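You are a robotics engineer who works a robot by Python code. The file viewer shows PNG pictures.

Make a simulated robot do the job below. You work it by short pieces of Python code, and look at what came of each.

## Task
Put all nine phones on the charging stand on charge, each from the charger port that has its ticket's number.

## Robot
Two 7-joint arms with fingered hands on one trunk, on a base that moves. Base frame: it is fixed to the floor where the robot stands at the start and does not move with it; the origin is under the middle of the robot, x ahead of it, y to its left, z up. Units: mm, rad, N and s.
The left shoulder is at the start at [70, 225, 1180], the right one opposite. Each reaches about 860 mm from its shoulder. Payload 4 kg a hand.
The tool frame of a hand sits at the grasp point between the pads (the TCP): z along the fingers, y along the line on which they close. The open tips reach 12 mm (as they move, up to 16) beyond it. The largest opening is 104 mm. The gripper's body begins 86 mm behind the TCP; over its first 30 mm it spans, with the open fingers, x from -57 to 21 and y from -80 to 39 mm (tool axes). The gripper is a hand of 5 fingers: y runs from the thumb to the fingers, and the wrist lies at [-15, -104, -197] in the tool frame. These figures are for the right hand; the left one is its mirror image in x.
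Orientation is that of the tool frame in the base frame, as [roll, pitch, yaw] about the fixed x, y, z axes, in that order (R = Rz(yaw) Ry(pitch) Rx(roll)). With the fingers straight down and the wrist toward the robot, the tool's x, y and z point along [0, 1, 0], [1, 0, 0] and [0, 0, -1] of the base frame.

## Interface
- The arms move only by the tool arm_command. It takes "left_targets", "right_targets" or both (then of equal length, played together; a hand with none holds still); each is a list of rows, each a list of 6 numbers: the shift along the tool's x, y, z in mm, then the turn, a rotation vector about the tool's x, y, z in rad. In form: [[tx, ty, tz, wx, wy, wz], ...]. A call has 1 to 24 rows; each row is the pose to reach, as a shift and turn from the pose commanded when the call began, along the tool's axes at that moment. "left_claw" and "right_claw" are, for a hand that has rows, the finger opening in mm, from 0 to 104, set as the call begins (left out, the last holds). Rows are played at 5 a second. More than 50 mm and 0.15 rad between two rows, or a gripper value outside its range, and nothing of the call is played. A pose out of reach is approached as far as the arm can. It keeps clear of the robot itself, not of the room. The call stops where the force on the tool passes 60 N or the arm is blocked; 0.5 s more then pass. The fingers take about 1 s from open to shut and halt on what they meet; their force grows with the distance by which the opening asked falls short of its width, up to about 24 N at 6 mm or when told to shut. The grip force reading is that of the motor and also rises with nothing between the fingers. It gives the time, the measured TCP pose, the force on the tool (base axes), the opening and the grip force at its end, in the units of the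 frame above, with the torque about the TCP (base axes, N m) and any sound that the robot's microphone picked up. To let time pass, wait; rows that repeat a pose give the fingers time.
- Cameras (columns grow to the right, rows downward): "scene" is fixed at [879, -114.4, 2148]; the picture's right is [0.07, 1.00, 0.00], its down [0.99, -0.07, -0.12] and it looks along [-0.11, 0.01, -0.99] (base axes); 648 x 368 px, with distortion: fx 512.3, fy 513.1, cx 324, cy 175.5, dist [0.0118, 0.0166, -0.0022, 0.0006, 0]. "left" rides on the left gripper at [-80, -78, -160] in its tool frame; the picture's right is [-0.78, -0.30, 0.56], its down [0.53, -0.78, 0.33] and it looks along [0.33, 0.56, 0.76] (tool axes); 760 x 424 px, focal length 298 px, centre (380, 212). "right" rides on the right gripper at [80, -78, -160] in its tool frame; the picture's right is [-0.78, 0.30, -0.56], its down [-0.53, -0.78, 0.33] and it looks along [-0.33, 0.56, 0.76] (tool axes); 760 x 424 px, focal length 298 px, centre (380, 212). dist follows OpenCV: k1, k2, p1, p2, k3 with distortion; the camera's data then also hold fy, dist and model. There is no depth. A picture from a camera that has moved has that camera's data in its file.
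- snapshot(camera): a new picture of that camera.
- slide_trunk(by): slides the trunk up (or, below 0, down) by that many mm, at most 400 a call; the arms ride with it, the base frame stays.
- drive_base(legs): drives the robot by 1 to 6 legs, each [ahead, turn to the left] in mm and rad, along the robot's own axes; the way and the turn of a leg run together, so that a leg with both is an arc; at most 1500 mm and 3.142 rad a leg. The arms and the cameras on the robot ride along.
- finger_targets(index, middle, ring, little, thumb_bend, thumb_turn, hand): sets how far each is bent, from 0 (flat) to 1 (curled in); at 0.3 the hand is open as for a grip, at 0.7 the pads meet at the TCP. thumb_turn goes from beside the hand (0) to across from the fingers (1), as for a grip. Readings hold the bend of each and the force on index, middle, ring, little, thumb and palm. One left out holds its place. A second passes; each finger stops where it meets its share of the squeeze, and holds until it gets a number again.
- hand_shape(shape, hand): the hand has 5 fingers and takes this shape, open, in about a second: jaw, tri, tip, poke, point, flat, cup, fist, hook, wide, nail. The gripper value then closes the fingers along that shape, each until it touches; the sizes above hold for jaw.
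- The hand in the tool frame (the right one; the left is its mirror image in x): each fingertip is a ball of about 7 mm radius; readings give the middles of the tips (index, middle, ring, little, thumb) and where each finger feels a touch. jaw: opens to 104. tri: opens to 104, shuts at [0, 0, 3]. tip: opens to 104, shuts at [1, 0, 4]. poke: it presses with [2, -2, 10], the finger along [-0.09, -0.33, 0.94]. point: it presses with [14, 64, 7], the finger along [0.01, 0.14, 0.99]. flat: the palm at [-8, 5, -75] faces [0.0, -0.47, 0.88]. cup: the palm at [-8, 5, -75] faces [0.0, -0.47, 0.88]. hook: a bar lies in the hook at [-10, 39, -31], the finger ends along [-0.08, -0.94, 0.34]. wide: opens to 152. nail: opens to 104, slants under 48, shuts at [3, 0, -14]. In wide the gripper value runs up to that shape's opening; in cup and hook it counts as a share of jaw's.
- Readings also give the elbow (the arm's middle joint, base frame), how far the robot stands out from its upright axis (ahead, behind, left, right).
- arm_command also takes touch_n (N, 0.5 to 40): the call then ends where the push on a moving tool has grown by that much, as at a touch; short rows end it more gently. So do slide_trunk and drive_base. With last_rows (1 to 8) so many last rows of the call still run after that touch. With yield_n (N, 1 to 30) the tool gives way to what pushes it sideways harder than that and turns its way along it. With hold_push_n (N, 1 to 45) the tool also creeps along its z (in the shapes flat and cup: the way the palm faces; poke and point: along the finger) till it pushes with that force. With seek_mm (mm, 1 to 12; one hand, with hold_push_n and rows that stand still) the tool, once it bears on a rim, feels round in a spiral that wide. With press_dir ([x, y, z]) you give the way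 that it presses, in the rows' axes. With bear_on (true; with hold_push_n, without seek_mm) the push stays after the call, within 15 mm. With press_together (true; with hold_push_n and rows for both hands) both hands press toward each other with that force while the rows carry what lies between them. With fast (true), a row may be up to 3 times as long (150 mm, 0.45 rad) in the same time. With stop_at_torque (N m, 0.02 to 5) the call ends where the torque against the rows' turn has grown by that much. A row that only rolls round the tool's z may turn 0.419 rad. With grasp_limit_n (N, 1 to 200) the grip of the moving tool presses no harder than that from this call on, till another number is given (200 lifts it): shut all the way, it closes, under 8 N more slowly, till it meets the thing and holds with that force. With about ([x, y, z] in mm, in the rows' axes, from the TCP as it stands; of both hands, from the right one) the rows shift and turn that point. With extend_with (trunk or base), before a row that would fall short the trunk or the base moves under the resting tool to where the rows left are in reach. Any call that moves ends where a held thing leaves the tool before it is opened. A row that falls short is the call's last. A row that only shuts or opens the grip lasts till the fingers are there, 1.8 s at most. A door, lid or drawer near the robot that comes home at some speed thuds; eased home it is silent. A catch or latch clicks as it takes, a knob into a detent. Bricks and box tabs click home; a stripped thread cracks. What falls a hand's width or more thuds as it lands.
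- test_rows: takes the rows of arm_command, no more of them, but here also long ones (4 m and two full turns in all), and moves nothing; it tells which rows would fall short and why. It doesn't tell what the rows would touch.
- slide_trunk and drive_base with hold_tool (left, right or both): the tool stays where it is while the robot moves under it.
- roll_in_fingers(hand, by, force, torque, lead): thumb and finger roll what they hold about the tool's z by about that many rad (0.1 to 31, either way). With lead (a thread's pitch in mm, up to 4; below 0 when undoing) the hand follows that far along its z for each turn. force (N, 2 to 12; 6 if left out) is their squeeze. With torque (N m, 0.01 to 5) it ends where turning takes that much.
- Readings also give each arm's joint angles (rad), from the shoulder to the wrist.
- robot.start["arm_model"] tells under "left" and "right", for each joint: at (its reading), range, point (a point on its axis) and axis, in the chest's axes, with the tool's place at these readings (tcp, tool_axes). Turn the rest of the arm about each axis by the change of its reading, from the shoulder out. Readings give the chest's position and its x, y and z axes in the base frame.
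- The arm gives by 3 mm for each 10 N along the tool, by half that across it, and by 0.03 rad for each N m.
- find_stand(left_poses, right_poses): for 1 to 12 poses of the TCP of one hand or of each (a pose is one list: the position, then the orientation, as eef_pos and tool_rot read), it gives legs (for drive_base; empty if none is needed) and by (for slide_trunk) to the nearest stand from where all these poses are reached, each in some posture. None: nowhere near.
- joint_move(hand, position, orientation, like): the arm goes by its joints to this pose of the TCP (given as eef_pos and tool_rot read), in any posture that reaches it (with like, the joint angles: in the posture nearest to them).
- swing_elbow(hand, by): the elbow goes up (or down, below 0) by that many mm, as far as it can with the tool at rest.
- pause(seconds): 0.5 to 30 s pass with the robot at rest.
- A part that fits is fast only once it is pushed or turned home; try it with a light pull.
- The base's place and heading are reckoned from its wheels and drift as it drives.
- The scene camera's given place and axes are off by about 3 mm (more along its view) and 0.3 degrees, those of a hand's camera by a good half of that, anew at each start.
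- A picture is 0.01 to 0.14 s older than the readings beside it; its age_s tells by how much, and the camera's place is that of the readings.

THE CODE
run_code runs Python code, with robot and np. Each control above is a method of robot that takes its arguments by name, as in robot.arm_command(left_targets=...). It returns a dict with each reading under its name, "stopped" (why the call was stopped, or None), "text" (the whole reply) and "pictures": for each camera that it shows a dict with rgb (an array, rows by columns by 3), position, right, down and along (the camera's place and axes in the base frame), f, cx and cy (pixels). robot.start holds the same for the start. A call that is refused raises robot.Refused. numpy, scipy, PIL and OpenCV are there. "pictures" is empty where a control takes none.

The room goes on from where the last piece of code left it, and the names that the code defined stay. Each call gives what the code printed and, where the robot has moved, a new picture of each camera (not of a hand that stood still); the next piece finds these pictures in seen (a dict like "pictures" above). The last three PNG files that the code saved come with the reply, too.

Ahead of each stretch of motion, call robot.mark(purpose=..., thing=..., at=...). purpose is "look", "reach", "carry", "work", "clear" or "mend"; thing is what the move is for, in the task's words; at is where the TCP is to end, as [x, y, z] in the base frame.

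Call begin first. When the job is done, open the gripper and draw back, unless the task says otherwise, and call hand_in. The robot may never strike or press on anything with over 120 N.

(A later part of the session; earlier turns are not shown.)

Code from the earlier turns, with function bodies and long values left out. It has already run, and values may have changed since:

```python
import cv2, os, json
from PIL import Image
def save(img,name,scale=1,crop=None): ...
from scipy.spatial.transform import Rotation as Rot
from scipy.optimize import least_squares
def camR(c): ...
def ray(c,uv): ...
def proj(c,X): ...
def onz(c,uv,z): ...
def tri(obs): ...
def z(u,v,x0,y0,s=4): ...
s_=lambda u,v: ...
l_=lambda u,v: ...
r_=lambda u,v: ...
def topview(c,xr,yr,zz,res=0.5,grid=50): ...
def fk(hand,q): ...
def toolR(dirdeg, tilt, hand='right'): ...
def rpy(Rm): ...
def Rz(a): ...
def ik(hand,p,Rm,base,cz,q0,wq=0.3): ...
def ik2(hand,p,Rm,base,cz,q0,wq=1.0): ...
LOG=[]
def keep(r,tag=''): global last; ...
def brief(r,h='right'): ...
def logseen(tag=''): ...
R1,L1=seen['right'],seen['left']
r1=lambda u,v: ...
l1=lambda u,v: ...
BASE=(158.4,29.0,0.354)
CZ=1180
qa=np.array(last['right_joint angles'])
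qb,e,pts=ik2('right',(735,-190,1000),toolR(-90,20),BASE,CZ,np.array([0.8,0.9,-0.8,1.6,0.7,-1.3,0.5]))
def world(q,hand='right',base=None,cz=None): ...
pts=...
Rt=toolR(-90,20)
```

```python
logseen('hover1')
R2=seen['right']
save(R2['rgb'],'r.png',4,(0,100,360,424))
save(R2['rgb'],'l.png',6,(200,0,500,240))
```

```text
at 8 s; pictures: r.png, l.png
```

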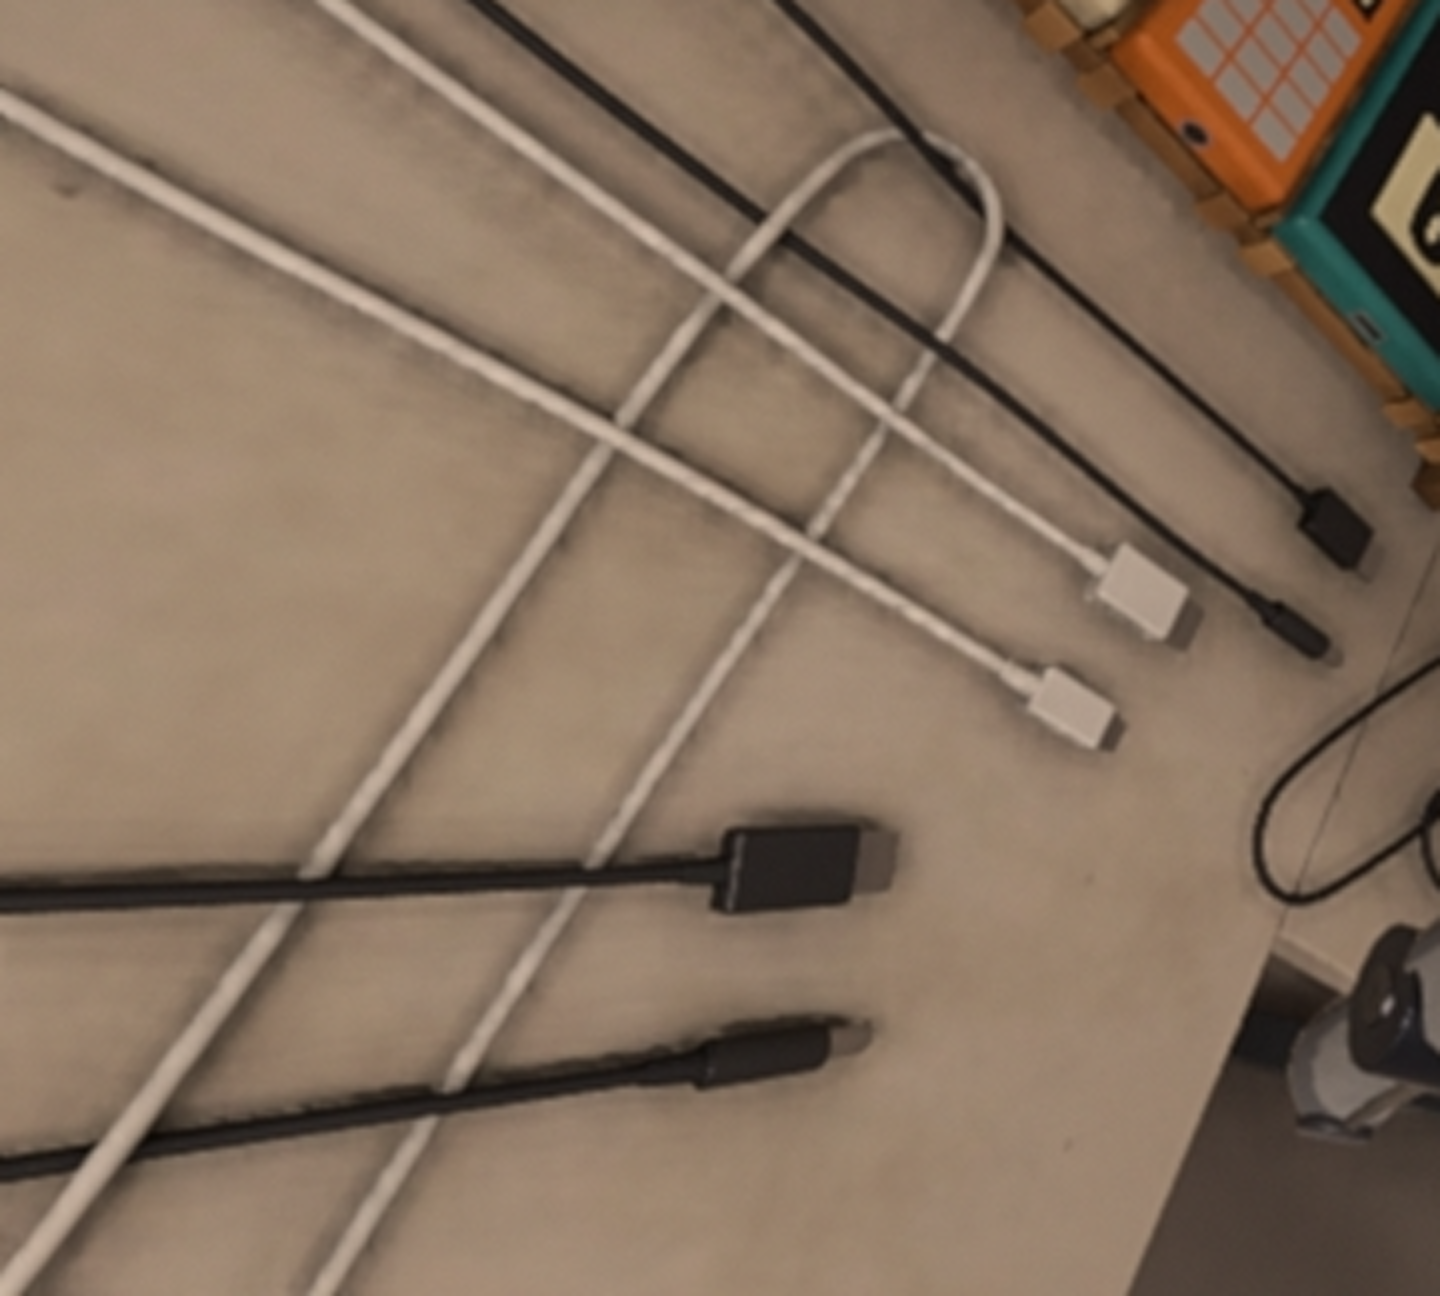

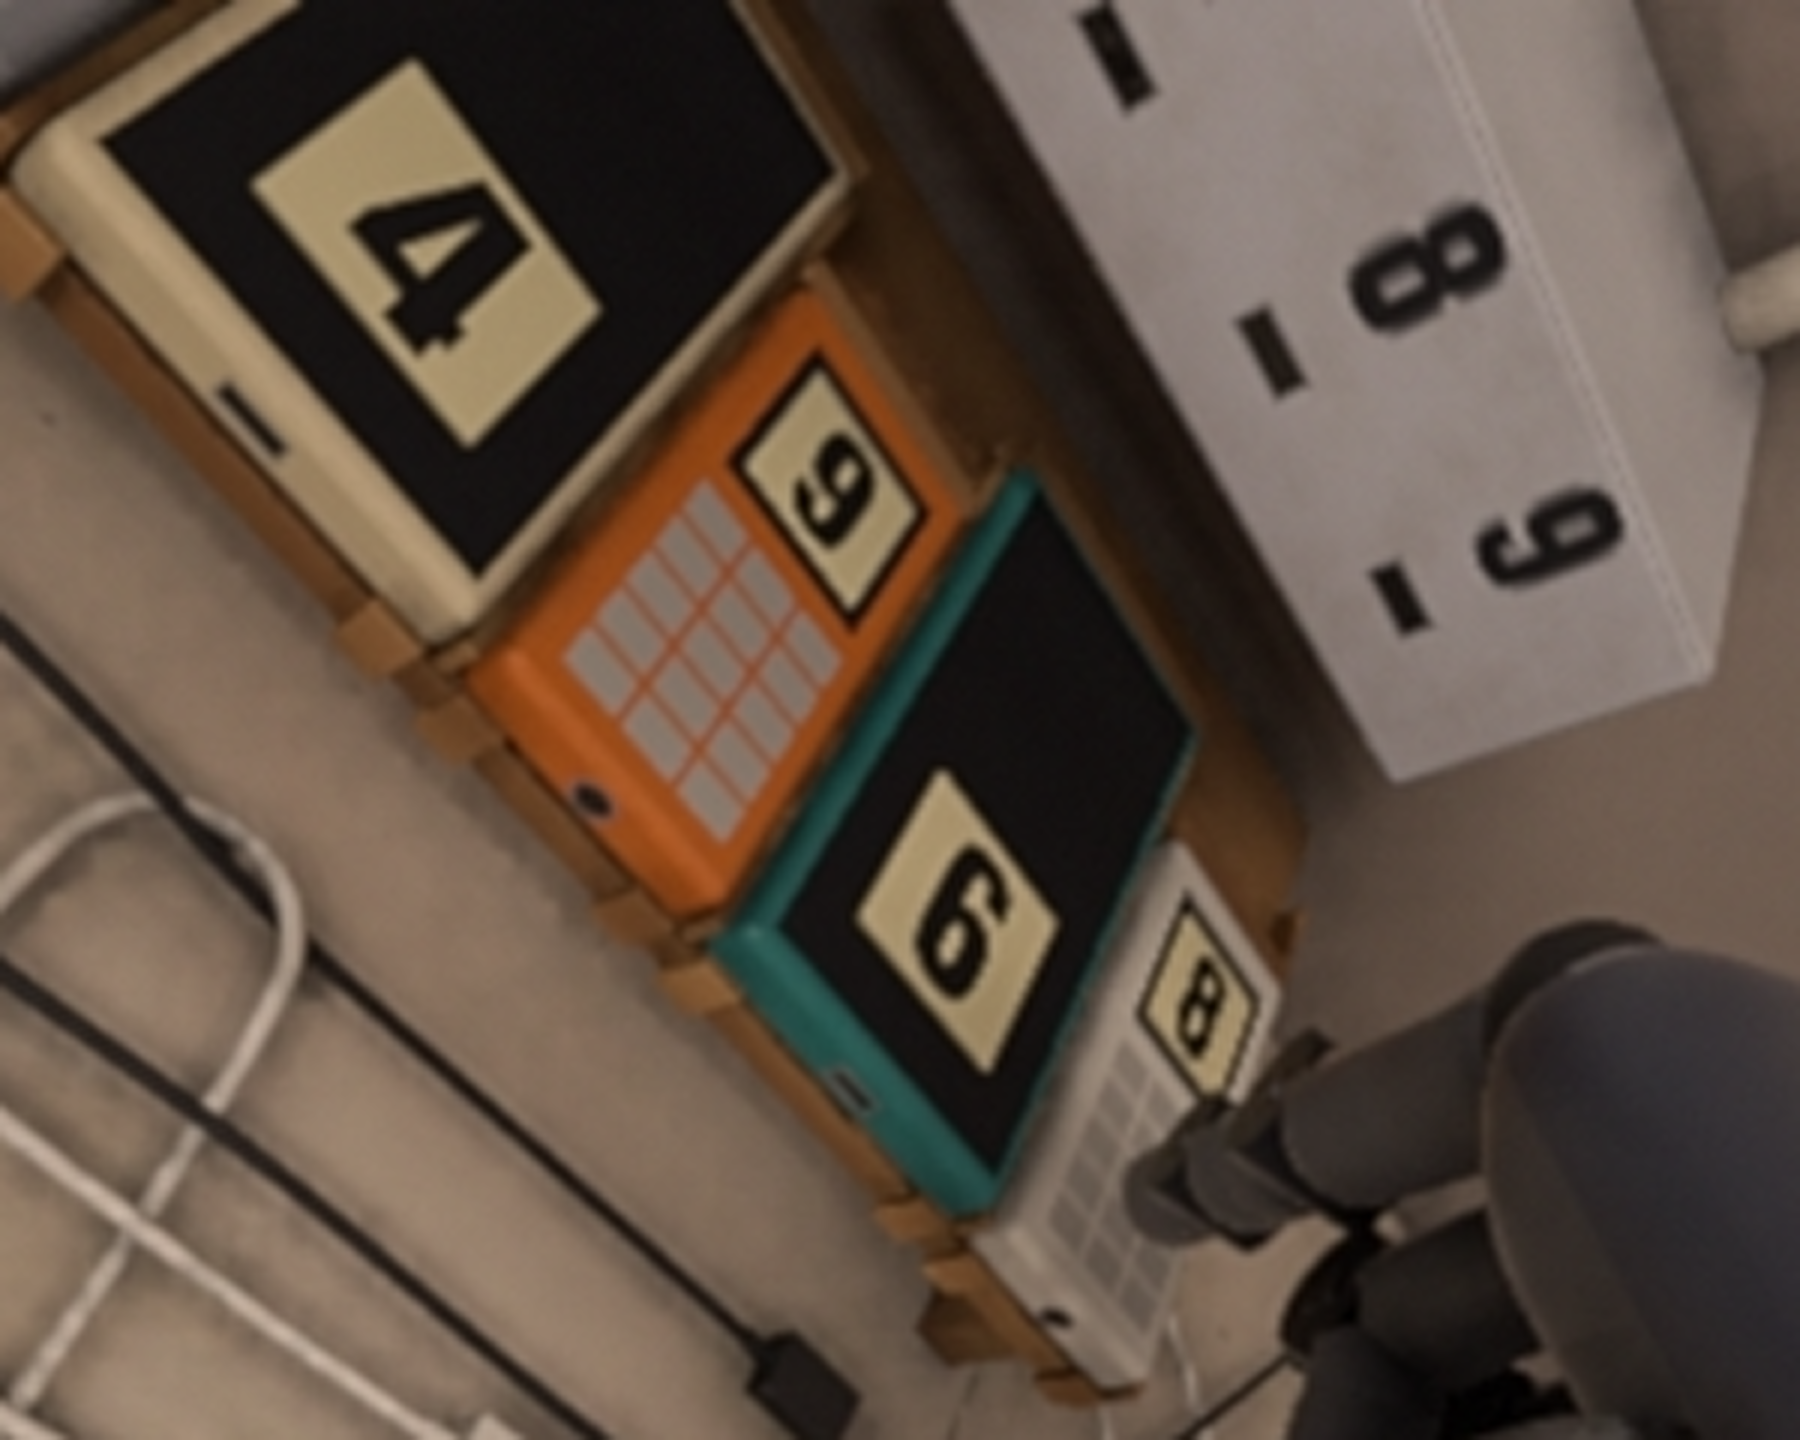

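```python
from scipy import ndimage as ndi
def patch(c,ctr,e1,e2,h1,h2,res=0.2):
    a=np.arange(-h1,h1+1e-6,res); b=np.arange(-h2,h2+1e-6,res); A,B=np.meshgrid(a,b)
    X=np.array(ctr,float)+A[...,None]*np.array(e1,float)+B[...,None]*np.array(e2,float)
    if ((np.array(ctr)-c['position'])@c['along'])<30: return None,X
    u=proj(c,X.reshape(-1,3)).reshape(*A.shape,2).astype(np.float32)
    return cv2.remap(c['rgb'],u[...,0],u[...,1],cv2.INTER_CUBIC),X
def inview(c,X,m=6):
    if ((np.array(X)-c['position'])@c['along'])<30: return False
    u=proj(c,X); h,w=c['rgb'].shape[:2]; return m<u[0]<w-m and m<u[1]<h-m
LM={}
for i in range(1,10): LM['p%d'%i]=np.array([937.,188.5-46.1*(i-1),992])
PY={8:-249,6:-183,9:-118,4:-52.5,7:12.5,2:77.5,5:152,1:217.5,3:283}
for i,y in PY.items():
    LM['s%d'%i]=np.array([847.,y,902]); LM['t%d'%i]=np.array([927. if i in(8,9,7,1) else 885.,y,912])
def blob(c,name):
    X0=LM[name]
    if not inview(c,X0): return None
    if name[0]=='t':
        im,X=patch(c,X0,[0,-1,0],[-1,0,0],30,30,0.25); g=im.astype(float).mean(2)
        small=name[1] in '8971'; w,h=((30,30) if small else (39,41))
        yel=im[...,0].astype(float)+im[...,1]-1.0*im[...,2]
        m=g>(np.percentile(g[70:170,70:170],85)+np.percentile(g,3))/2
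        m=ndi.binary_opening(m,iterations=2)
        lab,n=ndi.label(m); cnt=np.bincount(lab[75:165,75:165].ravel()); cnt[0]=0
        if n==0 or cnt.max()==0: return None
        m=lab==cnt.argmax(); pts=np.argwhere(m)[:,::-1].astype(np.int32); hull=cv2.convexHull(pts); M=cv2.moments(hull)
        if m[0].any() or m[-1].any() or m[:,0].any() or m[:,-1].any(): return None
        (_,_),(a,b),_=cv2.minAreaRect(hull)
        if M['m00']<0.88*a*b or min(a,b)*.25<26: return None
        cx,cy=M['m10']/M['m00'],M['m01']/M['m00']
    else:
        im,X=patch(c,X0,[0,-1,0],[0,0,-1],14,9 if name[0]=='p' else 6,0.2); g=im.astype(float).max(2)
        w,h={'p':(13,5.5)}.get(name[0],(4.5,4.5) if name[1] in '8971' else (9,3))
        k=ndi.uniform_filter(g,(int(h/.2),int(w/.2)),mode='nearest'); k2=ndi.uniform_filter(g,(int((h+3)/.2),int((w+5)/.2)),mode='nearest')
        sc=(k-k2); b0=int(h/.4); b1=int(w/.4); sc[:b0]=sc[-b0:]=0; sc[:,:b1]=sc[:,-b1:]=0
        cy,cx=np.unravel_index(sc.argmin(),sc.shape)
        yy,xx=np.mgrid[:g.shape[0],:g.shape[1]]
        for it in range(4):
            win=(abs(yy-cy)*.2<h/2+1.3)&(abs(xx-cx)*.2<w/2+2)
            bg=np.percentile(g[win],85); lo=g[win].min(); W=np.clip((bg-g)/(bg-lo+1e-6)-.25,0,1)*win
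            if W.sum()==0: return None
            cx,cy=(W*xx).sum()/W.sum(),(W*yy).sum()/W.sum()
        if lo>0.6*bg: return None
    Xc=np.array([ndi.map_coordinates(X[...,i],[[cy],[cx]],order=1)[0] for i in range(3)])
    vis=im.copy(); cv2.drawMarker(vis,(int(round(cx)),int(round(cy))),(255,0,0),cv2.MARKER_CROSS,12,1)
    return proj(c,Xc),vis,Xc
def sheet(items,name,cell=(140,100),cols=10):
    rows=(len(items)+cols-1)//cols; out=np.zeros((rows*cell[1],cols*cell[0],3),np.uint8)
    for i,(t,im) in enumerate(items):
        s=min(cell[0]/im.shape[1],cell[1]/im.shape[0]); a=cv2.resize(im,None,fx=s*.98,fy=s*.98,interpolation=cv2.INTER_AREA)
        r0,c0=(i//cols)*cell[1],(i%cols)*cell[0]; out[r0:r0+a.shape[0],c0:c0+a.shape[1]]=a
        cv2.putText(out,t,(c0+1,r0+11),0,0.42,(0,255,255),1)
    Image.fromarray(out).save(name)
print([(i,e['cam'],e['tag']) for i,e in enumerate(LOG)])
OBS={}; items=[]
for i,e in enumerate(LOG):
    for n in LM:
        if e['cam']=='scene' and (n[0]!='t' or i>0): continue
        b=blob(e['c'],n)
        if b: OBS[(i,n)]=b[0]; items.append(('%d %s'%(i,n),b[1]))
sheet(items,'s.png',(120,90),12)
```

```text
[(0, 'scene', 'start'), (1, 'right', 'start'), (2, 'left', 'start'), (3, 'scene', 'drive'), (4, 'right', 'drive'), (5, 'left', 'drive'), (6, 'scene', 'hover1'), (7, 'right', 'hover1'), (8, 'left', 'hover1')]
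at 8 s; pictures: s.png
```

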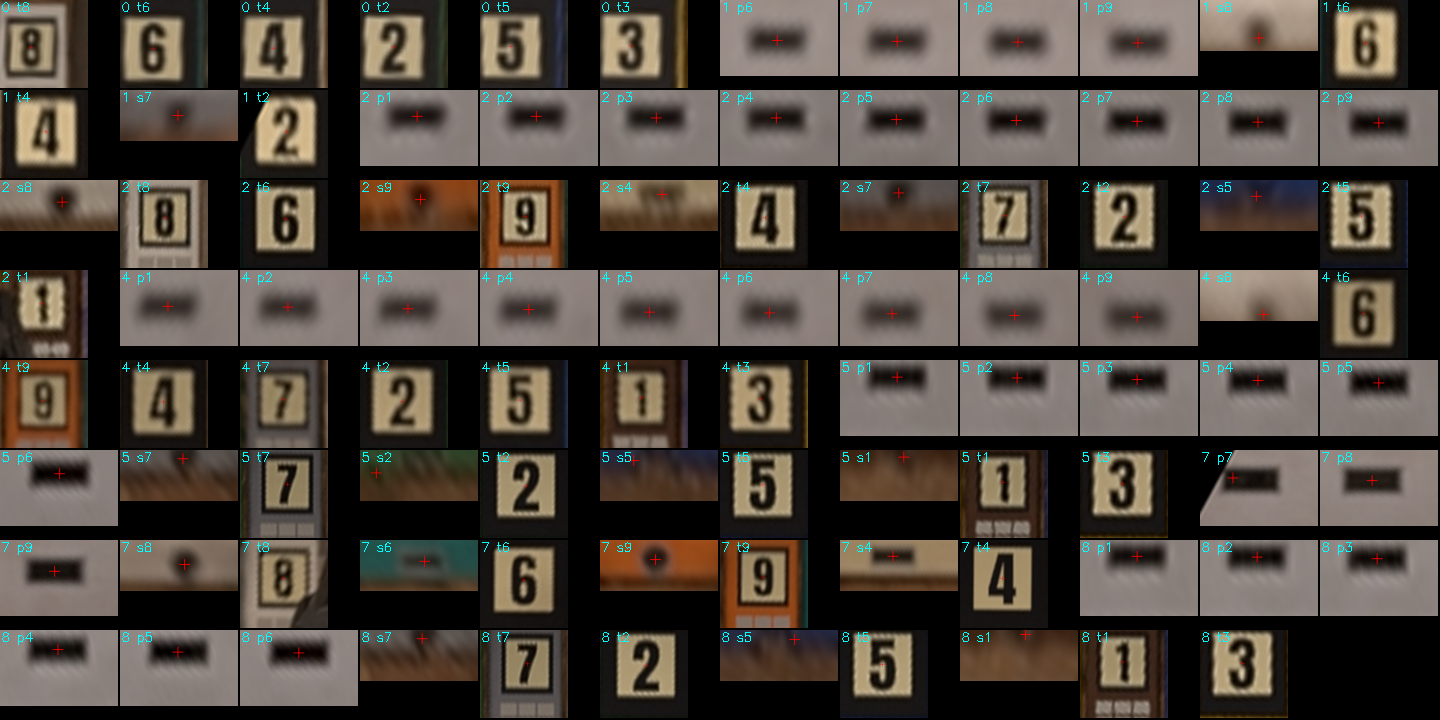

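```python
for k in [(7,'p7'),(7,'t8'),(2,'t1'),(1,'t2'),(4,'s8'),(2,'s4'),(2,'s5')]+[k for k in OBS if k[0] in(5,8) and k[1][0]=='s']: OBS.pop(k,None)
for k in [k for k in OBS if k[0]==8]: OBS.pop(k)
for i,e in enumerate(LOG): e['stand']=0 if i<3 else 1
CURSTAND=1
CAL={'right':np.zeros(6),'left':np.zeros(6),'scene':np.zeros(6)}; STAND={0:np.zeros(3),1:np.zeros(3)}
def adj(c,d,st=None):
    # d: offset in the camera's own axes (mm, rad); st: stand correction (dx,dy,dyaw about the table's middle)
    Rm=camR(c).T; U,_,Vt=np.linalg.svd(Rm); Rm=U@Vt
    p=c['position']+Rm@d[:3]; Rm=Rm@Rot.from_rotvec(d[3:]).as_matrix()
    if st is not None:
        o=np.array([800.,0,0]); Q=Rz(st[2]); p=Q@(p-o)+o+[st[0],st[1],0]; Rm=Q@Rm
    n=dict(c); n.update(position=p,right=Rm[:,0],down=Rm[:,1],along=Rm[:,2]); return n
def ba(verbose=True):
    ids=sorted({k[0] for k in OBS}); free=[n for n in LM if n[0]!='p' and sum(k[1]==n for k in OBS)>=1]
    sts=[s for s in STAND if s!=CURSTAND]
    def unpack(x):
        cal={k:x[6*j:6*j+6] for j,k in enumerate(['right','left','scene'])}; o=18
        st={s:x[o+3*j:o+3*j+3] for j,s in enumerate(sts)}; st[CURSTAND]=np.zeros(3); o+=3*len(sts)
        pn={i:x[o+6*j:o+6*j+6] for j,i in enumerate(ids)}; o+=6*len(ids)
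        ch=x[o:o+5]; o+=5
        lm={'p%d'%i:ch[:3]+(5-i)*ch[3]*np.array([-np.sin(ch[4]),np.cos(ch[4]),0]) for i in range(1,10)}
        for j,n in enumerate(free): lm[n]=x[o+3*j:o+3*j+3]
        return cal,st,pn,ch,lm
    x0=np.r_[CAL['right'],CAL['left'],CAL['scene'],np.concatenate([STAND[s] for s in sts]),np.zeros(6*len(ids)),LM['p5'],46.1,0,np.concatenate([LM[n] for n in free])]
    by={i:[k[1] for k in OBS if k[0]==i] for i in ids}
    def res(x,det=False):
        cal,st,pn,ch,lm=unpack(x); out=[]; D={}
        for i in ids:
            e=LOG[i]; c=adj(e['c'],cal[e['cam']]+pn[i],None if e['cam']=='scene' else st[e['stand']])
            d=np.atleast_2d(proj(c,[lm[n] for n in by[i]]))-np.array([OBS[(i,n)] for n in by[i]]); D[i]=d
            out.append(d.ravel()/0.2); out.append(pn[i]/(np.array([.7]*3+[.0012]*3) if e['cam']!='scene' else np.array([.01]*3+[1e-5]*3)))
        for k in('right','left'): out.append(cal[k]/np.array([1.7]*3+[.0035]*3))
        out.append(cal['scene']/np.array([5,5,7]+[.007]*3))
        for s in sts: out.append(st[s]/np.array([6,6,.008]))
        u=np.array([np.cos(ch[4]),np.sin(ch[4]),0])
        for grp in(['t6','t4','t2','t5','t3'],['t8','t9','t7','t1'],['s6','s4','s2','s5','s3'],['s8','s9','s7','s1']):
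            g=[lm[n] for n in grp if n in lm]
            if len(g)>1: g=np.array(g); out.append((g[:,2]-g[:,2].mean())/0.15)
        g=np.array([lm[n]@u for n in lm if n[0]=='s']); out.append((g-g.mean())/1.0)
        for n in free: out.append((lm[n]-LM[n])/30)
        return D if det else np.concatenate(out)
    r=least_squares(res,x0,loss='soft_l1',f_scale=2.0,x_scale='jac',max_nfev=30)
    cal,st,pn,ch,lm=unpack(r.x); CAL.update(cal); STAND.update(st); LM.update(lm)
    for i in ids: LOG[i]['pn']=pn[i]
    if verbose:
        for k,v in cal.items(): print(k,v[:3],(v[3:]*1000).round(1))
        print('stand',{s:(v*[1,1,1000]).round(1).tolist() for s,v in st.items()},'charger',ch*[1,1,1,1,1000])
        print('rms',{i:round(float(np.sqrt((d**2).mean())),2) for i,d in res(r.x,True).items()})
        print({n:lm[n].round(1).tolist() for n in lm if n[0]!='p'})
def cc(c,name='right'): return adj(c,CAL[name])
def lc(i):
    e=LOG[i]; return adj(e['c'],CAL[e['cam']]+e.get('pn',np.zeros(6)),None if e['cam']=='scene' else STAND[e['stand']])
ba()
for i in (4,7):
    e=LOG[i]; Rt_=Rot.from_euler('xyz',e['r']['right_tool_rot']).as_matrix(); print(Rt_.T@(e['c']['position']-e['r']['right_eef_pos']), (camR(e['c'])@Rt_).round(4).tolist())
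```

```text
right [0.53 0.32 0.41] [ 2.9 -0.2  0.7]
left [-0.05  0.48  0.27] [-0.2 -1.2  1. ]
scene [-1.55  1.02 -2.7 ] [-2.9 -3.2  2.5]
stand {0: [-0.0, 0.9, 1.2], 1: [0.0, 0.0, 0.0]} charger [935.46   6.13 995.48  46.04  -6.64]
rms {0: 0.03, 1: 0.08, 2: 0.04, 4: 0.04, 5: 0.03, 7: 0.03}
{'s8': [843.9, -246.6, 906.5], 't8': [929.0, -246.7, 914.5], 's6': [844.3, -182.2, 906.9], 't6': [886.2, -181.7, 914.3], 's9': [844.9, -116.4, 906.5], 't9': [929.6, -116.7, 914.5], 's4': [845.3, -51.2, 906.9], 't4': [887.0, -51.5, 914.3], 's7': [845.7, 13.9, 906.5], 't7': [930.5, 13.3, 914.5], 't2': [887.8, 78.6, 914.3], 't5': [888.5, 154.8, 914.3], 't1': [931.9, 219.7, 914.5], 't3': [889.3, 285.1, 914.3]}
[  81.17  -76.59 -158.95] [[-0.7766, 0.296, -0.556], [-0.5347, -0.7764, 0.3336], [-0.333, 0.5565, 0.7613]]
[  80.88  -77.41 -159.76] [[-0.7766, 0.2961, -0.5562], [-0.5345, -0.7768, 0.3329], [-0.3335, 0.5558, 0.7614]]
at 8 s; pictures: none, as the robot has not moved
```

```python
from scipy.spatial.transform import Slerp
from scipy.interpolate import PchipInterpolator
def meas(r=None,h='right'):
    r=r or last; return np.array(r[h+'_eef_pos'],float),Rot.from_euler('xyz',r[h+'_tool_rot']).as_matrix()
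CMD={'right':(np.array([735.,-175,1000]),toolR(-90,20)),'left':meas(h='left')}
def path(p0,R0,wps,v=42,w=0.13,ease=True):
    Ps=[p0]+[np.array(a,float) for a,b in wps]; Rs=[R0]
    for a,b in wps: Rs.append(Rs[-1] if b is None else b)
    seg=[max(np.linalg.norm(Ps[i+1]-Ps[i])/v,Rot.from_matrix(Rs[i].T@Rs[i+1]).magnitude()/w,1e-3) for i in range(len(wps))]
    s=np.r_[0,np.cumsum(seg)]
    fp=PchipInterpolator(s,np.array(Ps)) if len(wps)>1 else (lambda t:Ps[0]+np.outer(t/s[-1],Ps[1]-Ps[0]))
    fr=Slerp(s,Rot.from_matrix(np.array(Rs)))
    ss=np.linspace(0,s[-1],600); pp=fp(ss); rr=fr(ss)
    ds=np.maximum(np.linalg.norm(np.diff(pp,axis=0),axis=1)/v,(rr[:-1].inv()*rr[1:]).magnitude()/w)+1e-9; cs=np.r_[0,np.cumsum(ds)]
    n=max(1,int(np.ceil(cs[-1]+(1.0 if ease and cs[-1]>0.3 else 0))))
    st=np.ones(n)
    if ease and n>=3: st[0]=.55; st[-1]=.45
    t=np.clip(np.interp(np.cumsum(st)/st.sum()*cs[-1],cs,ss),0,s[-1])
    return list(zip(fp(t),fr(t).as_matrix()))
def torows(p0,R0,poses): return [np.r_[R0.T@(p-p0),Rot.from_matrix(R0.T@Rm).as_rotvec()].round(5).tolist() for p,Rm in poses]
def move(wps,hand='right',claw=None,v=42,w=0.13,ease=True,test=False,**kw):
    p0,R0=CMD[hand]; poses=path(p0,R0,wps,v,w,ease)
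    if test:
        idx=np.unique(np.linspace(0,len(poses)-1,min(24,len(poses))).round().astype(int))
        return robot.test_rows(**{hand+'_targets':torows(p0,R0,[poses[i] for i in idx])})['text']
    while poses:
        part,poses=poses[:24],poses[24:]; p0,R0=CMD[hand]
        a={hand+'_targets':torows(p0,R0,part)}
        if claw is not None: a[hand+'_claw']=claw
        r=keep2(robot.arm_command(**a,**kw))
        pm,Rm=meas(r,hand)
        if r['stopped'] or 'hold_push_n' in kw or np.linalg.norm(pm-part[-1][0])>5: CMD[hand]=(pm,Rm); break
        CMD[hand]=part[-1]
    brief(r,hand); return r
HIST=[]
def keep2(r):
    global last
    last=r; HIST.append({a:b for a,b in r.items() if a!='pictures'}); return r
def snap(cam='right',tag=''):
    global last
    r=robot.snapshot(camera=cam); c=r['pictures'][cam]
    LOG.append(dict(cam=cam,c=c,r={a:b for a,b in (r if 'right_eef_pos' in r else last).items() if a not in('pictures','text')},tag=tag,stand=CURSTAND)); return len(LOG)-1
def topcrop(c,x,y,zz,h=30,res=0.15,grid=10):
    return topview(c,(x-h,x+h),(y-h,y+h),zz,res,grid)
Image.fromarray(np.hstack([topcrop(lc(i),737,-188,863.5) for i in (7,2,4)])).save('s.png')
```

```text
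at 8 s; pictures: s.png
```

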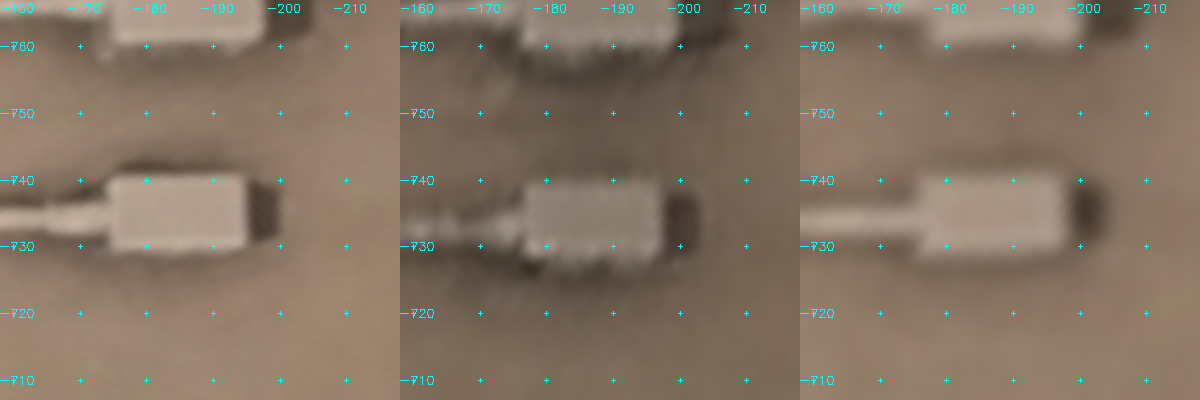

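```python
r=move([((738,-186,885),toolR(-90,20))],claw=22)
print(r['right_fingertips'],r['right_bend'])
i=snap(); c=lc(i)
save(c['rgb'],'r.png',7,(290,180,490,340))
Image.fromarray(topcrop(c,738,-189,856)).save('s.png')
```

```text
t 9.2 stop None pos [739.7, -185.3, 884.6] rot [-3.14, 0.353, 1.57] F [0.3, -0.2, 0.1] w 35.6 gf 6.5 ff [0.1, 0.1, 0.0, 0.0, 0.0, 0.0]
[[2.5, 21.8, -13.1], [-8.4, -4.2, -46.5], [-24.4, -7.2, -55.0], [-36.5, -8.5, -61.0], [0.3, -23.0, -15.5]] [0.7, 0.93, 0.95, 0.96, 0.42, 1.0]
at 9 s; pictures: scene, right, r.png, s.png
```

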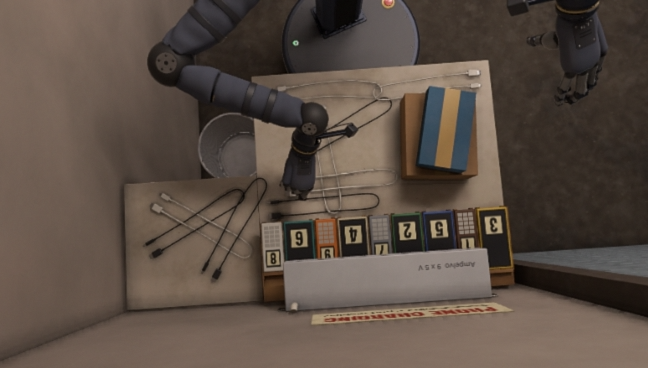

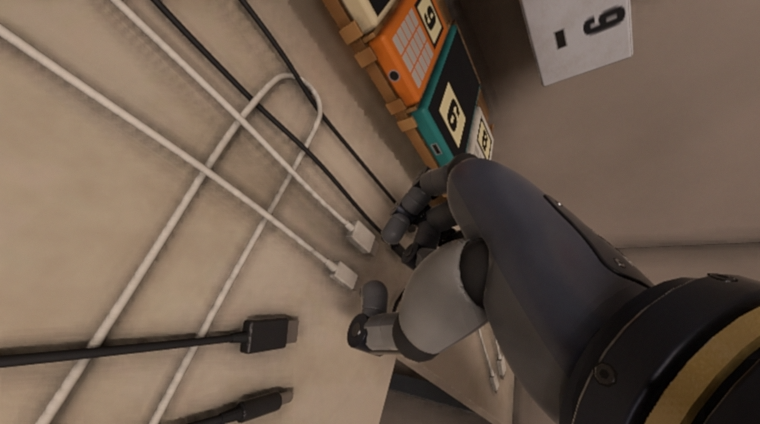

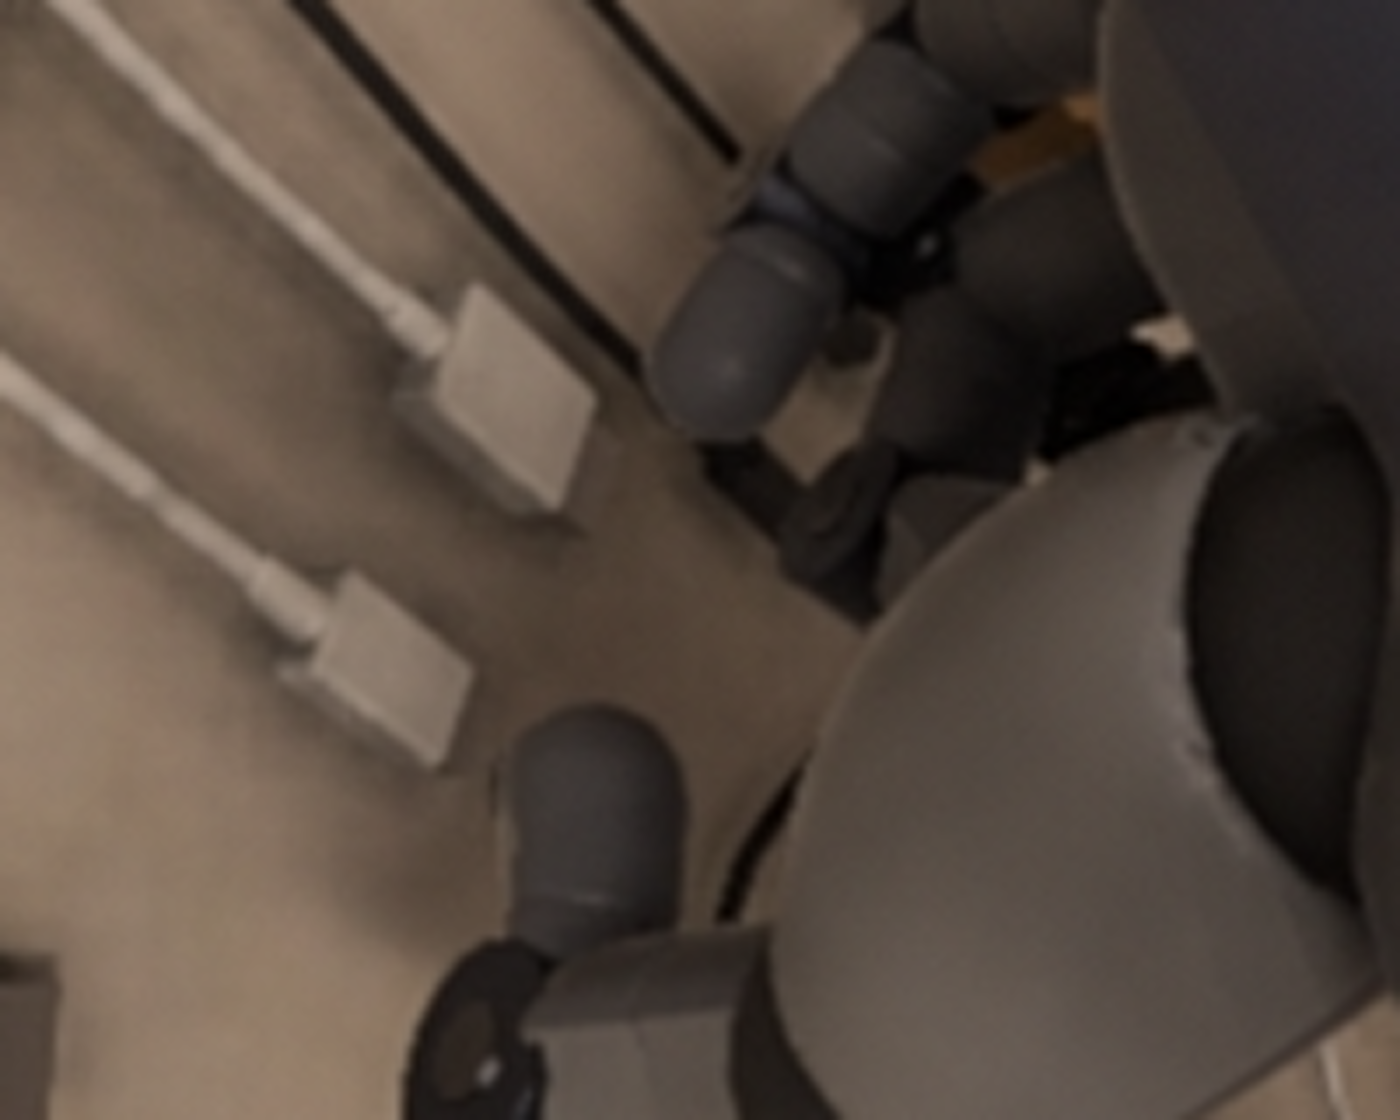

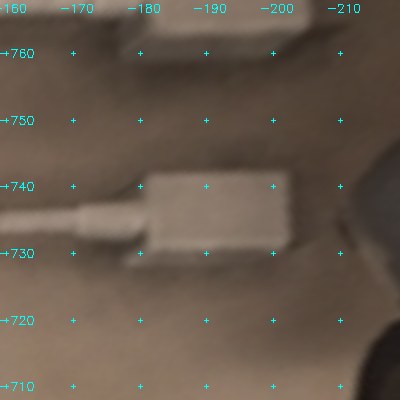

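```python
i=snap(); e=LOG[i]; print({k:v for k,v in e['r'].items() if k.startswith('right') or k=='time'})
c=lc(i); p_,R_=meas(e['r'])
def tocamtool(c,p,Rm):
    n=dict(c); n.update(position=Rm.T@(c['position']-p),right=Rm.T@c['right'],down=Rm.T@c['down'],along=Rm.T@c['along']); return n
ct=tocamtool(c,p_,R_)
im,X=patch(ct,[2,0,-30],[0,1,0],[0,0,1],65,40,0.1); im=im.copy()
for y in range(-60,61,10):
    for zz in range(-60,11,10): cv2.drawMarker(im,(int((y+65)/.1),int((zz+70)/.1)),(0,255,255),cv2.MARKER_CROSS,6,1)
    cv2.putText(im,str(y),(int((y+65)/.1)-10,15),0,.5,(0,255,255),1)
for zz in range(-60,11,10): cv2.putText(im,str(zz),(2,int((zz+70)/.1)),0,.5,(0,255,255),1)
for k in (0,4):
    t=e['r']['right_fingertips'][k]; cv2.circle(im,(int((t[1]+65)/.1),int((t[2]+70)/.1)),70,(255,0,0),1)
Image.fromarray(np.clip(im*1.7,0,255).astype(np.uint8)).save('s.png')
```

```text
{'time': 9.2, 'right_eef_pos': [739.7, -185.3, 884.6], 'right_tool_rot': [-3.14, 0.353, 1.57], 'right_force': [0.3, -0.2, 0.1], 'right_wrist_torque': [-0.02, 0.01, -0.04], 'right_width': 35.6, 'right_grip_force': 6.5, 'right_shape': 'nail', 'right_bend': [0.7, 0.93, 0.95, 0.96, 0.42, 1.0], 'right_finger forces': [0.1, 0.1, 0.0, 0.0, 0.0, 0.0], 'right_fingertips': [[2.5, 21.8, -13.1], [-8.4, -4.2, -46.5], [-24.4, -7.2, -55.0], [-36.5, -8.5, -61.0], [0.3, -23.0, -15.5]], 'right_joint angles': [1.065, 1.257, -1.349, 2.11, 0.583, -1.504, 1.169], 'right_elbow': [509.6, -411.0, 1123.8], "right joints allow a turn about the tool's z of": [0.698, -4.014]}
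at 10 s; pictures: s.png
```

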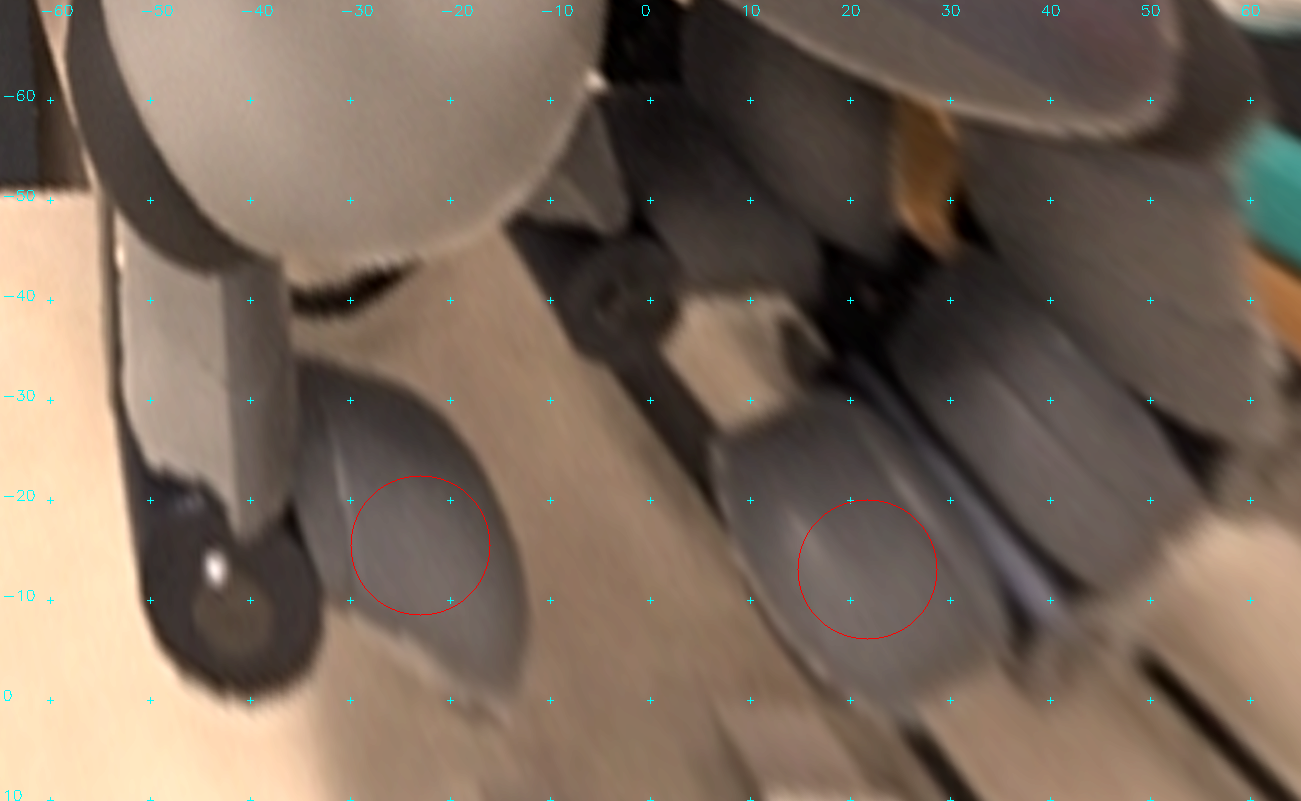

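```python
r=robot.snapshot(camera='right'); print(r.keys(), r['text'])
r=keep2(robot.pause(seconds=0.5)); print(r['text'])
print(HIST[0]['text'])
```

```text
dict_keys(['stopped', 'text', 'taken', 'pictures']) taken
time: 10.1
left_eef_pos: [624.5, 290.4, 1268.8]
left_tool_rot: [-3.14, 0.001, 1.925]
left_force: [0.5, 0.4, 0.1]
left_mean force: [0.25, -0.16, -0.15]
left_wrist_torque: [-0.03, -0.01, 0.0]
left_width: 103.6
left_grip_force: 0.1
left_shape: jaw
left_bend: [0.3, 0.3, 0.3, 0.3, 0.3, 0.97]
left_finger forces: [0.0, 0.0, 0.0, 0.1, 0.0, 0.1]
left_fingertips: [[-6.6, 58.0, 2.1], [10.6, 58.9, 3.7], [28.1, 59.5, 0.5], [43.0, 57.1, -18.8], [0.3, -59.2, 2.1]]
left_joint angles: [1.82, 0.384, -0.96, 1.616, 1.189, -2.014, 1.033]
left_elbow: [389.9, 468.6, 1268.9]
right_eef_pos: [739.4, -185.5, 884.6]
right_tool_rot: [-3.14, 0.353, 1.57]
right_force: [0.1, -0.2, 0.0]
right_mean force: [-0.37, 0.1, -0.21]
right_wrist_torque: [0.0, -0.01, 0.0]
right_width: 21.8
right_grip_force: 0.0
right_shape: nail
right_bend: [0.72, 0.93, 0.95, 0.96, 0.5, 1.0]
right_finger forces: [0.1, 0.0, 0.0, 0.0, 0.0, 0.0]
right_fingertips: [[2.7, 17.0, -14.0], [-8.4, -4.2, -46.5], [-24.4, -7.2, -55.0], [-35.7, -8.3, -62.5], [1.7, -18.2, -14.5]]
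right_joint angles: [1.065, 1.258, -1.349, 2.112, 0.581, -1.504, 1.169]
right_elbow: [509.8, -411.3, 1126.4]
trunk travel left (down, up): [-675.0, 265.0]
robot x, y, heading: [158.4, 29.1, 0.357]
stands out: [603.0, 270.0, 411.0, 604.0]
chest position: [159.3, 28.2, 1179.4]
chest axes: [[0.9386, 0.3451, -0.0002], [-0.3451, 0.9386, 0.0001], [0.0002, -0.0001, 1.0]]
time: 9.2
left_eef_pos: [624.3, 290.3, 1269.2]
left_tool_rot: [-3.14, 0.001, 1.925]
left_force: [0.7, 0.1, -0.5]
left_wrist_torque: [-0.02, 0.0, -0.04]
left_width: 103.6
left_grip_force: 0.0
left_shape: jaw
left_bend: [0.3, 0.3, 0.3, 0.3, 0.3, 0.97]
left_finger forces: [0.0, 0.0, 0.1, 0.0, 0.0, 0.0]
left_fingertips: [[-6.6, 58.0, 2.1], [10.6, 58.9, 3.7], [28.1, 59.5, 0.5], [43.0, 57.1, -18.8], [0.3, -59.2, 2.1]]
left_joint angles: [1.822, 0.384, -0.96, 1.616, 1.189, -2.014, 1.033]
left_elbow: [389.9, 468.6, 1268.9]
right_eef_pos: [739.7, -185.3, 884.6]
right_tool_rot: [-3.14, 0.353, 1.57]
right_force: [0.3, -0.2, 0.1]
right_wrist_torque: [-0.02, 0.01, -0.04]
right_width: 35.6
right_grip_force: 6.5
right_shape: nail
right_bend: [0.7, 0.93, 0.95, 0.96, 0.42, 1.0]
right_finger forces: [0.1, 0.1, 0.0, 0.0, 0.0, 0.0]
right_fingertips: [[2.5, 21.8, -13.1], [-8.4, -4.2, -46.5], [-24.4, -7.2, -55.0], [-36.5, -8.5, -61.0], [0.3, -23.0, -15.5]]
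right_joint angles: [1.065, 1.257, -1.349, 2.11, 0.583, -1.504, 1.169]
right_elbow: [509.6, -411.0, 1123.8]
right joints allow a turn about the tool's z of: [0.698, -4.014]
trunk travel left (down, up): [-675.0, 265.0]
robot x, y, heading: [158.4, 29.1, 0.357]
stands out: [603.0, 270.0, 411.0, 604.0]
chest position: [159.2, 28.2, 1179.4]
chest axes: [[0.9386, 0.3451, 0.0], [-0.3451, 0.9386, 0.0001], [0.0001, -0.0001, 1.0]]
at 10 s; pictures: scene, right
```

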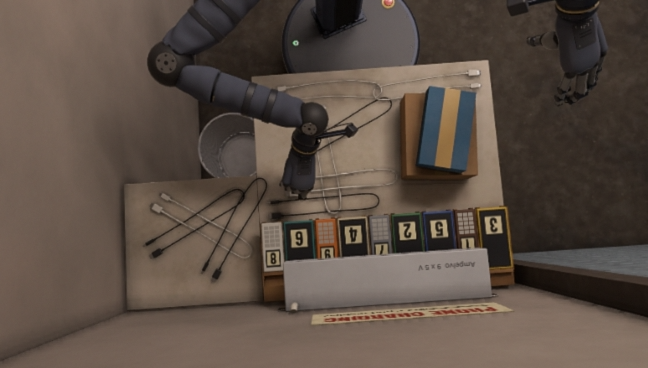

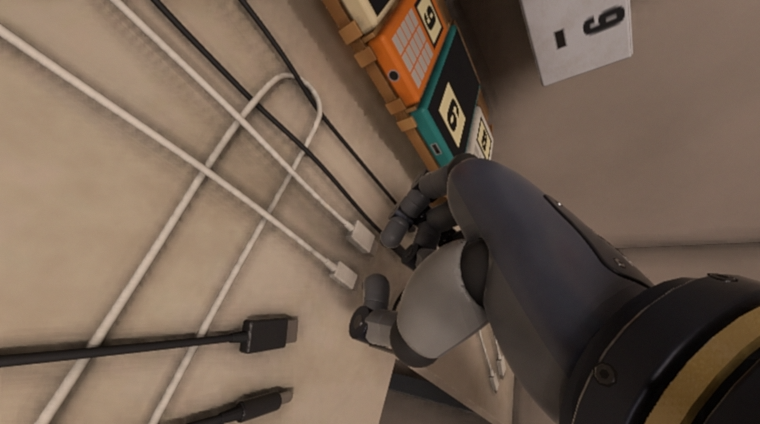

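```python
HM=np.zeros((424,760),np.uint8)
cv2.fillPoly(HM,[np.array([(376,238),(392,195),(420,168),(455,150),(490,158),(560,195),(655,282),(700,272),(760,275),(760,424),(550,424),(545,400),(490,330),(440,362),(420,370),(385,358),(345,352),(345,310),(360,268),(376,255)])],1)
HM=cv2.dilate(HM,np.ones((7,7),np.uint8))
def addobs(i,tol=2.5,skip=(),show=False):
    e=LOG[i]; c=lc(i); items=[]
    for k in [k for k in OBS if k[0]==i]: OBS.pop(k)
    for n,X in LM.items():
        if n in skip or n in USED or not inview(c,X,12): continue
        ext={'t':[[22,22,0],[22,-22,0],[-22,22,0],[-22,-22,0]],'p':[[0,10,5],[0,-10,5],[0,10,-5],[0,-10,-5]],'s':[[0,7,3],[0,-7,3],[0,7,-3],[0,-7,-3]]}[n[0]]
        if not all(inview(c,X+np.array(d),1) for d in ext): continue
        u=proj(c,X+np.array(ext)).round().astype(int)
        if e['cam']!='scene' and (HM if e['cam']=='right' else HM[:,::-1])[u[:,1],u[:,0]].any(): continue
        v=X-c['position']; v/=np.linalg.norm(v)
        if (n[0]=='t' and -v[2]<0.2) or (n[0]!='t' and v[0]<0.3): continue
        b=blob(c,n)
        if b and np.linalg.norm(b[0]-proj(c,X))<tol: OBS[(i,n)]=b[0]; items.append((n,b[1]))
    if show and items: sheet(items,'obs.png',(120,90),12)
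    return [n for n,_ in items]
USED=set()
def refine(i,verbose=True):
    e=LOG[i]; ns=[k[1] for k in OBS if k[0]==i]
    if not ns: e['pn']=np.zeros(6); return
    def f(x):
        c=adj(e['c'],CAL[e['cam']]+x,STAND[e['stand']]); d=np.atleast_2d(proj(c,[LM[n] for n in ns]))-np.array([OBS[(i,n)] for n in ns])
        return np.r_[d.ravel()/.25,x/np.array([.8]*3+[.0013]*3)]
    r=least_squares(f,np.zeros(6),loss='soft_l1',f_scale=2,x_scale=[1,1,1,.002,.002,.002]); e['pn']=r.x
    if verbose: print('pic',i,ns,'shift',(lc(i)['position']-adj(e['c'],CAL[e['cam']])['position']).round(1),'rot',(r.x[3:]*1000).round(1),'rms',round(float(np.sqrt((r.fun[:-6]**2).mean())*.25),2))
def toolpose(i):
    # tool pose that goes with the (refined) picture
    e=LOG[i]; h=e['cam']; c=lc(i); c0=adj(CT0[h],CAL[h]); Rm=camR(c).T@camR(c0); return c['position']-Rm@c0['position'],Rm
Rn=np.array([[-0.7766,0.296,-0.556],[-0.5346,-0.7766,0.3332],[-0.3333,0.5561,0.7613]])
CT0={'right':dict(position=np.array([80.,-78,-160]),right=Rn[0],down=Rn[1],along=Rn[2],f=298.2,cx=380.,cy=212.)}
i=snap(); print(addobs(i,show=True)); ba(); print(lc(i)['position'],LOG[i]['c']['position'])
for j in (1,4,7,i):
    e=LOG[j]; p_,R_=meas(e['r']); print(R_.T@(e['c']['position']-p_),(camR(e['c'])@R_).round(4).tolist())
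print(toolpose(i)[0],rpy(toolpose(i)[1]))
Image.fromarray(np.hstack([topcrop(lc(j),737,-190,857) for j in (i,7,2)])).save('s.png')
```

```text
[]
right [0.58 0.25 0.37] [ 3.  -0.2  0.7]
left [-0.08  0.44  0.24] [-0.1 -1.2  1. ]
scene [-1.54  1.03 -2.72] [-2.9 -3.2  2.5]
stand {0: [0.0, 1.0, 1.2], 1: [0.0, 0.0, 0.0]} charger [935.49   6.16 995.61  46.03  -6.64]
rms {0: 0.03, 1: 0.08, 2: 0.04, 4: 0.04, 5: 0.03, 7: 0.03}
{'s8': [843.9, -246.5, 906.6], 't8': [929.0, -246.7, 914.6], 's6': [844.4, -182.1, 907.1], 't6': [886.2, -181.6, 914.5], 's9': [844.9, -116.3, 906.7], 't9': [929.6, -116.7, 914.6], 's4': [845.3, -51.2, 907.1], 't4': [887.0, -51.5, 914.5], 's7': [845.7, 13.9, 906.6], 't7': [930.5, 13.3, 914.6], 't2': [887.9, 78.6, 914.5], 't5': [888.5, 154.8, 914.5], 't1': [932.0, 219.7, 914.6], 't3': [889.3, 285.1, 914.5]}
[ 660.78  -55.88 1007.61] [ 660.6  -55.2 1007.4]
[  79.8   -77.34 -159.93] [[-0.7773, 0.2957, -0.5553], [-0.5337, -0.7772, 0.3334], [-0.333, 0.5556, 0.7619]]
[  81.17  -76.59 -158.95] [[-0.7766, 0.296, -0.556], [-0.5347, -0.7764, 0.3336], [-0.333, 0.5565, 0.7613]]
[  80.88  -77.41 -159.76] [[-0.7766, 0.2961, -0.5562], [-0.5345, -0.7768, 0.3329], [-0.3335, 0.5558, 0.7614]]
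[  79.75  -79.16 -160.13] [[-0.7765, 0.2971, -0.5558], [-0.5355, -0.776, 0.3332], [-0.3322, 0.5563, 0.7616]]
[ 738.3  -185.55  884.7 ] [-3.1392732931029057, 0.35261605988824973, 1.5713624602358838]
at 10 s; pictures: s.png
```

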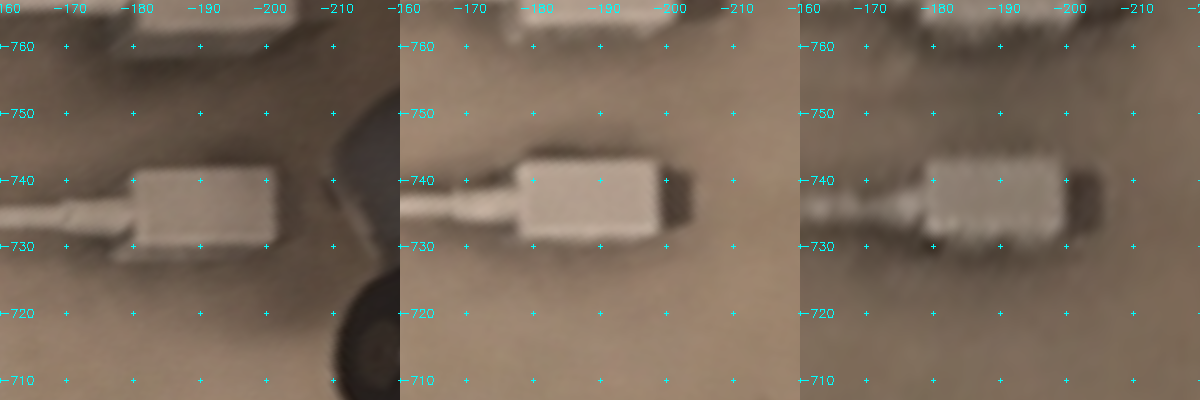

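```python
print(addobs(i,tol=9,show=True)); print({k[1]:(OBS[k]-proj(lc(i),LM[k[1]])).round(1) for k in OBS if k[0]==i}); ba(); print(lc(i)['position'],LOG[i]['c']['position'],[ (j,LOG[j]['pn'][:3].round(1)) for j in (1,2,4,5,7,i)])
print(toolpose(i)[0],rpy(toolpose(i)[1]))
Image.fromarray(np.hstack([topcrop(lc(j),737,-190,857) for j in (i,7,2)])).save('s.png')
```

```text
['p9', 's9']
{'p9': array([1.3, 2.3]), 's9': array([1.9, 2.7])}
right [ 0.44 -0.03 -0.14] [2.  0.2 0.6]
left [ 0.14  0.48 -0.07] [-0.1 -0.6  1.2]
scene [-1.5   0.88 -2.03] [-2.5 -3.7  2.7]
stand {0: [0.1, 0.9, 1.1], 1: [0.0, 0.0, 0.0]} charger [934.66   5.59 996.19  45.98  -6.63]
rms {0: 0.03, 1: 0.08, 2: 0.04, 4: 0.04, 5: 0.03, 7: 0.04, 11: 0.03}
{'s8': [843.1, -246.8, 907.4], 't8': [928.2, -247.0, 915.3], 's6': [843.6, -182.4, 907.8], 't6': [885.4, -182.0, 915.2], 's9': [844.1, -116.8, 907.4], 't9': [928.8, -117.2, 915.3], 's4': [844.5, -51.6, 907.8], 't4': [886.2, -52.0, 915.2], 's7': [845.0, 13.3, 907.4], 't7': [929.7, 12.7, 915.3], 't2': [887.1, 78.0, 915.2], 't5': [887.7, 154.0, 915.2], 't1': [931.1, 218.8, 915.3], 't3': [888.5, 284.1, 915.2]}
[ 660.97  -54.46 1007.66] [ 660.6  -55.2 1007.4] [(1, array([-0.1, -0.3, -0.1])), (2, array([-0. , -0.2, -0.5])), (4, array([0.3, 0.2, 0.3])), (5, array([0. , 0.3, 0.4])), (7, array([0.4, 0.8, 0. ])), (11, array([-0.5, -0.7, -0.2]))]
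[ 738.65 -184.61  884.49] [-3.1392379604143863, 0.35228984974709254, 1.5718100977786702]
at 10 s; pictures: obs.png, s.png
```

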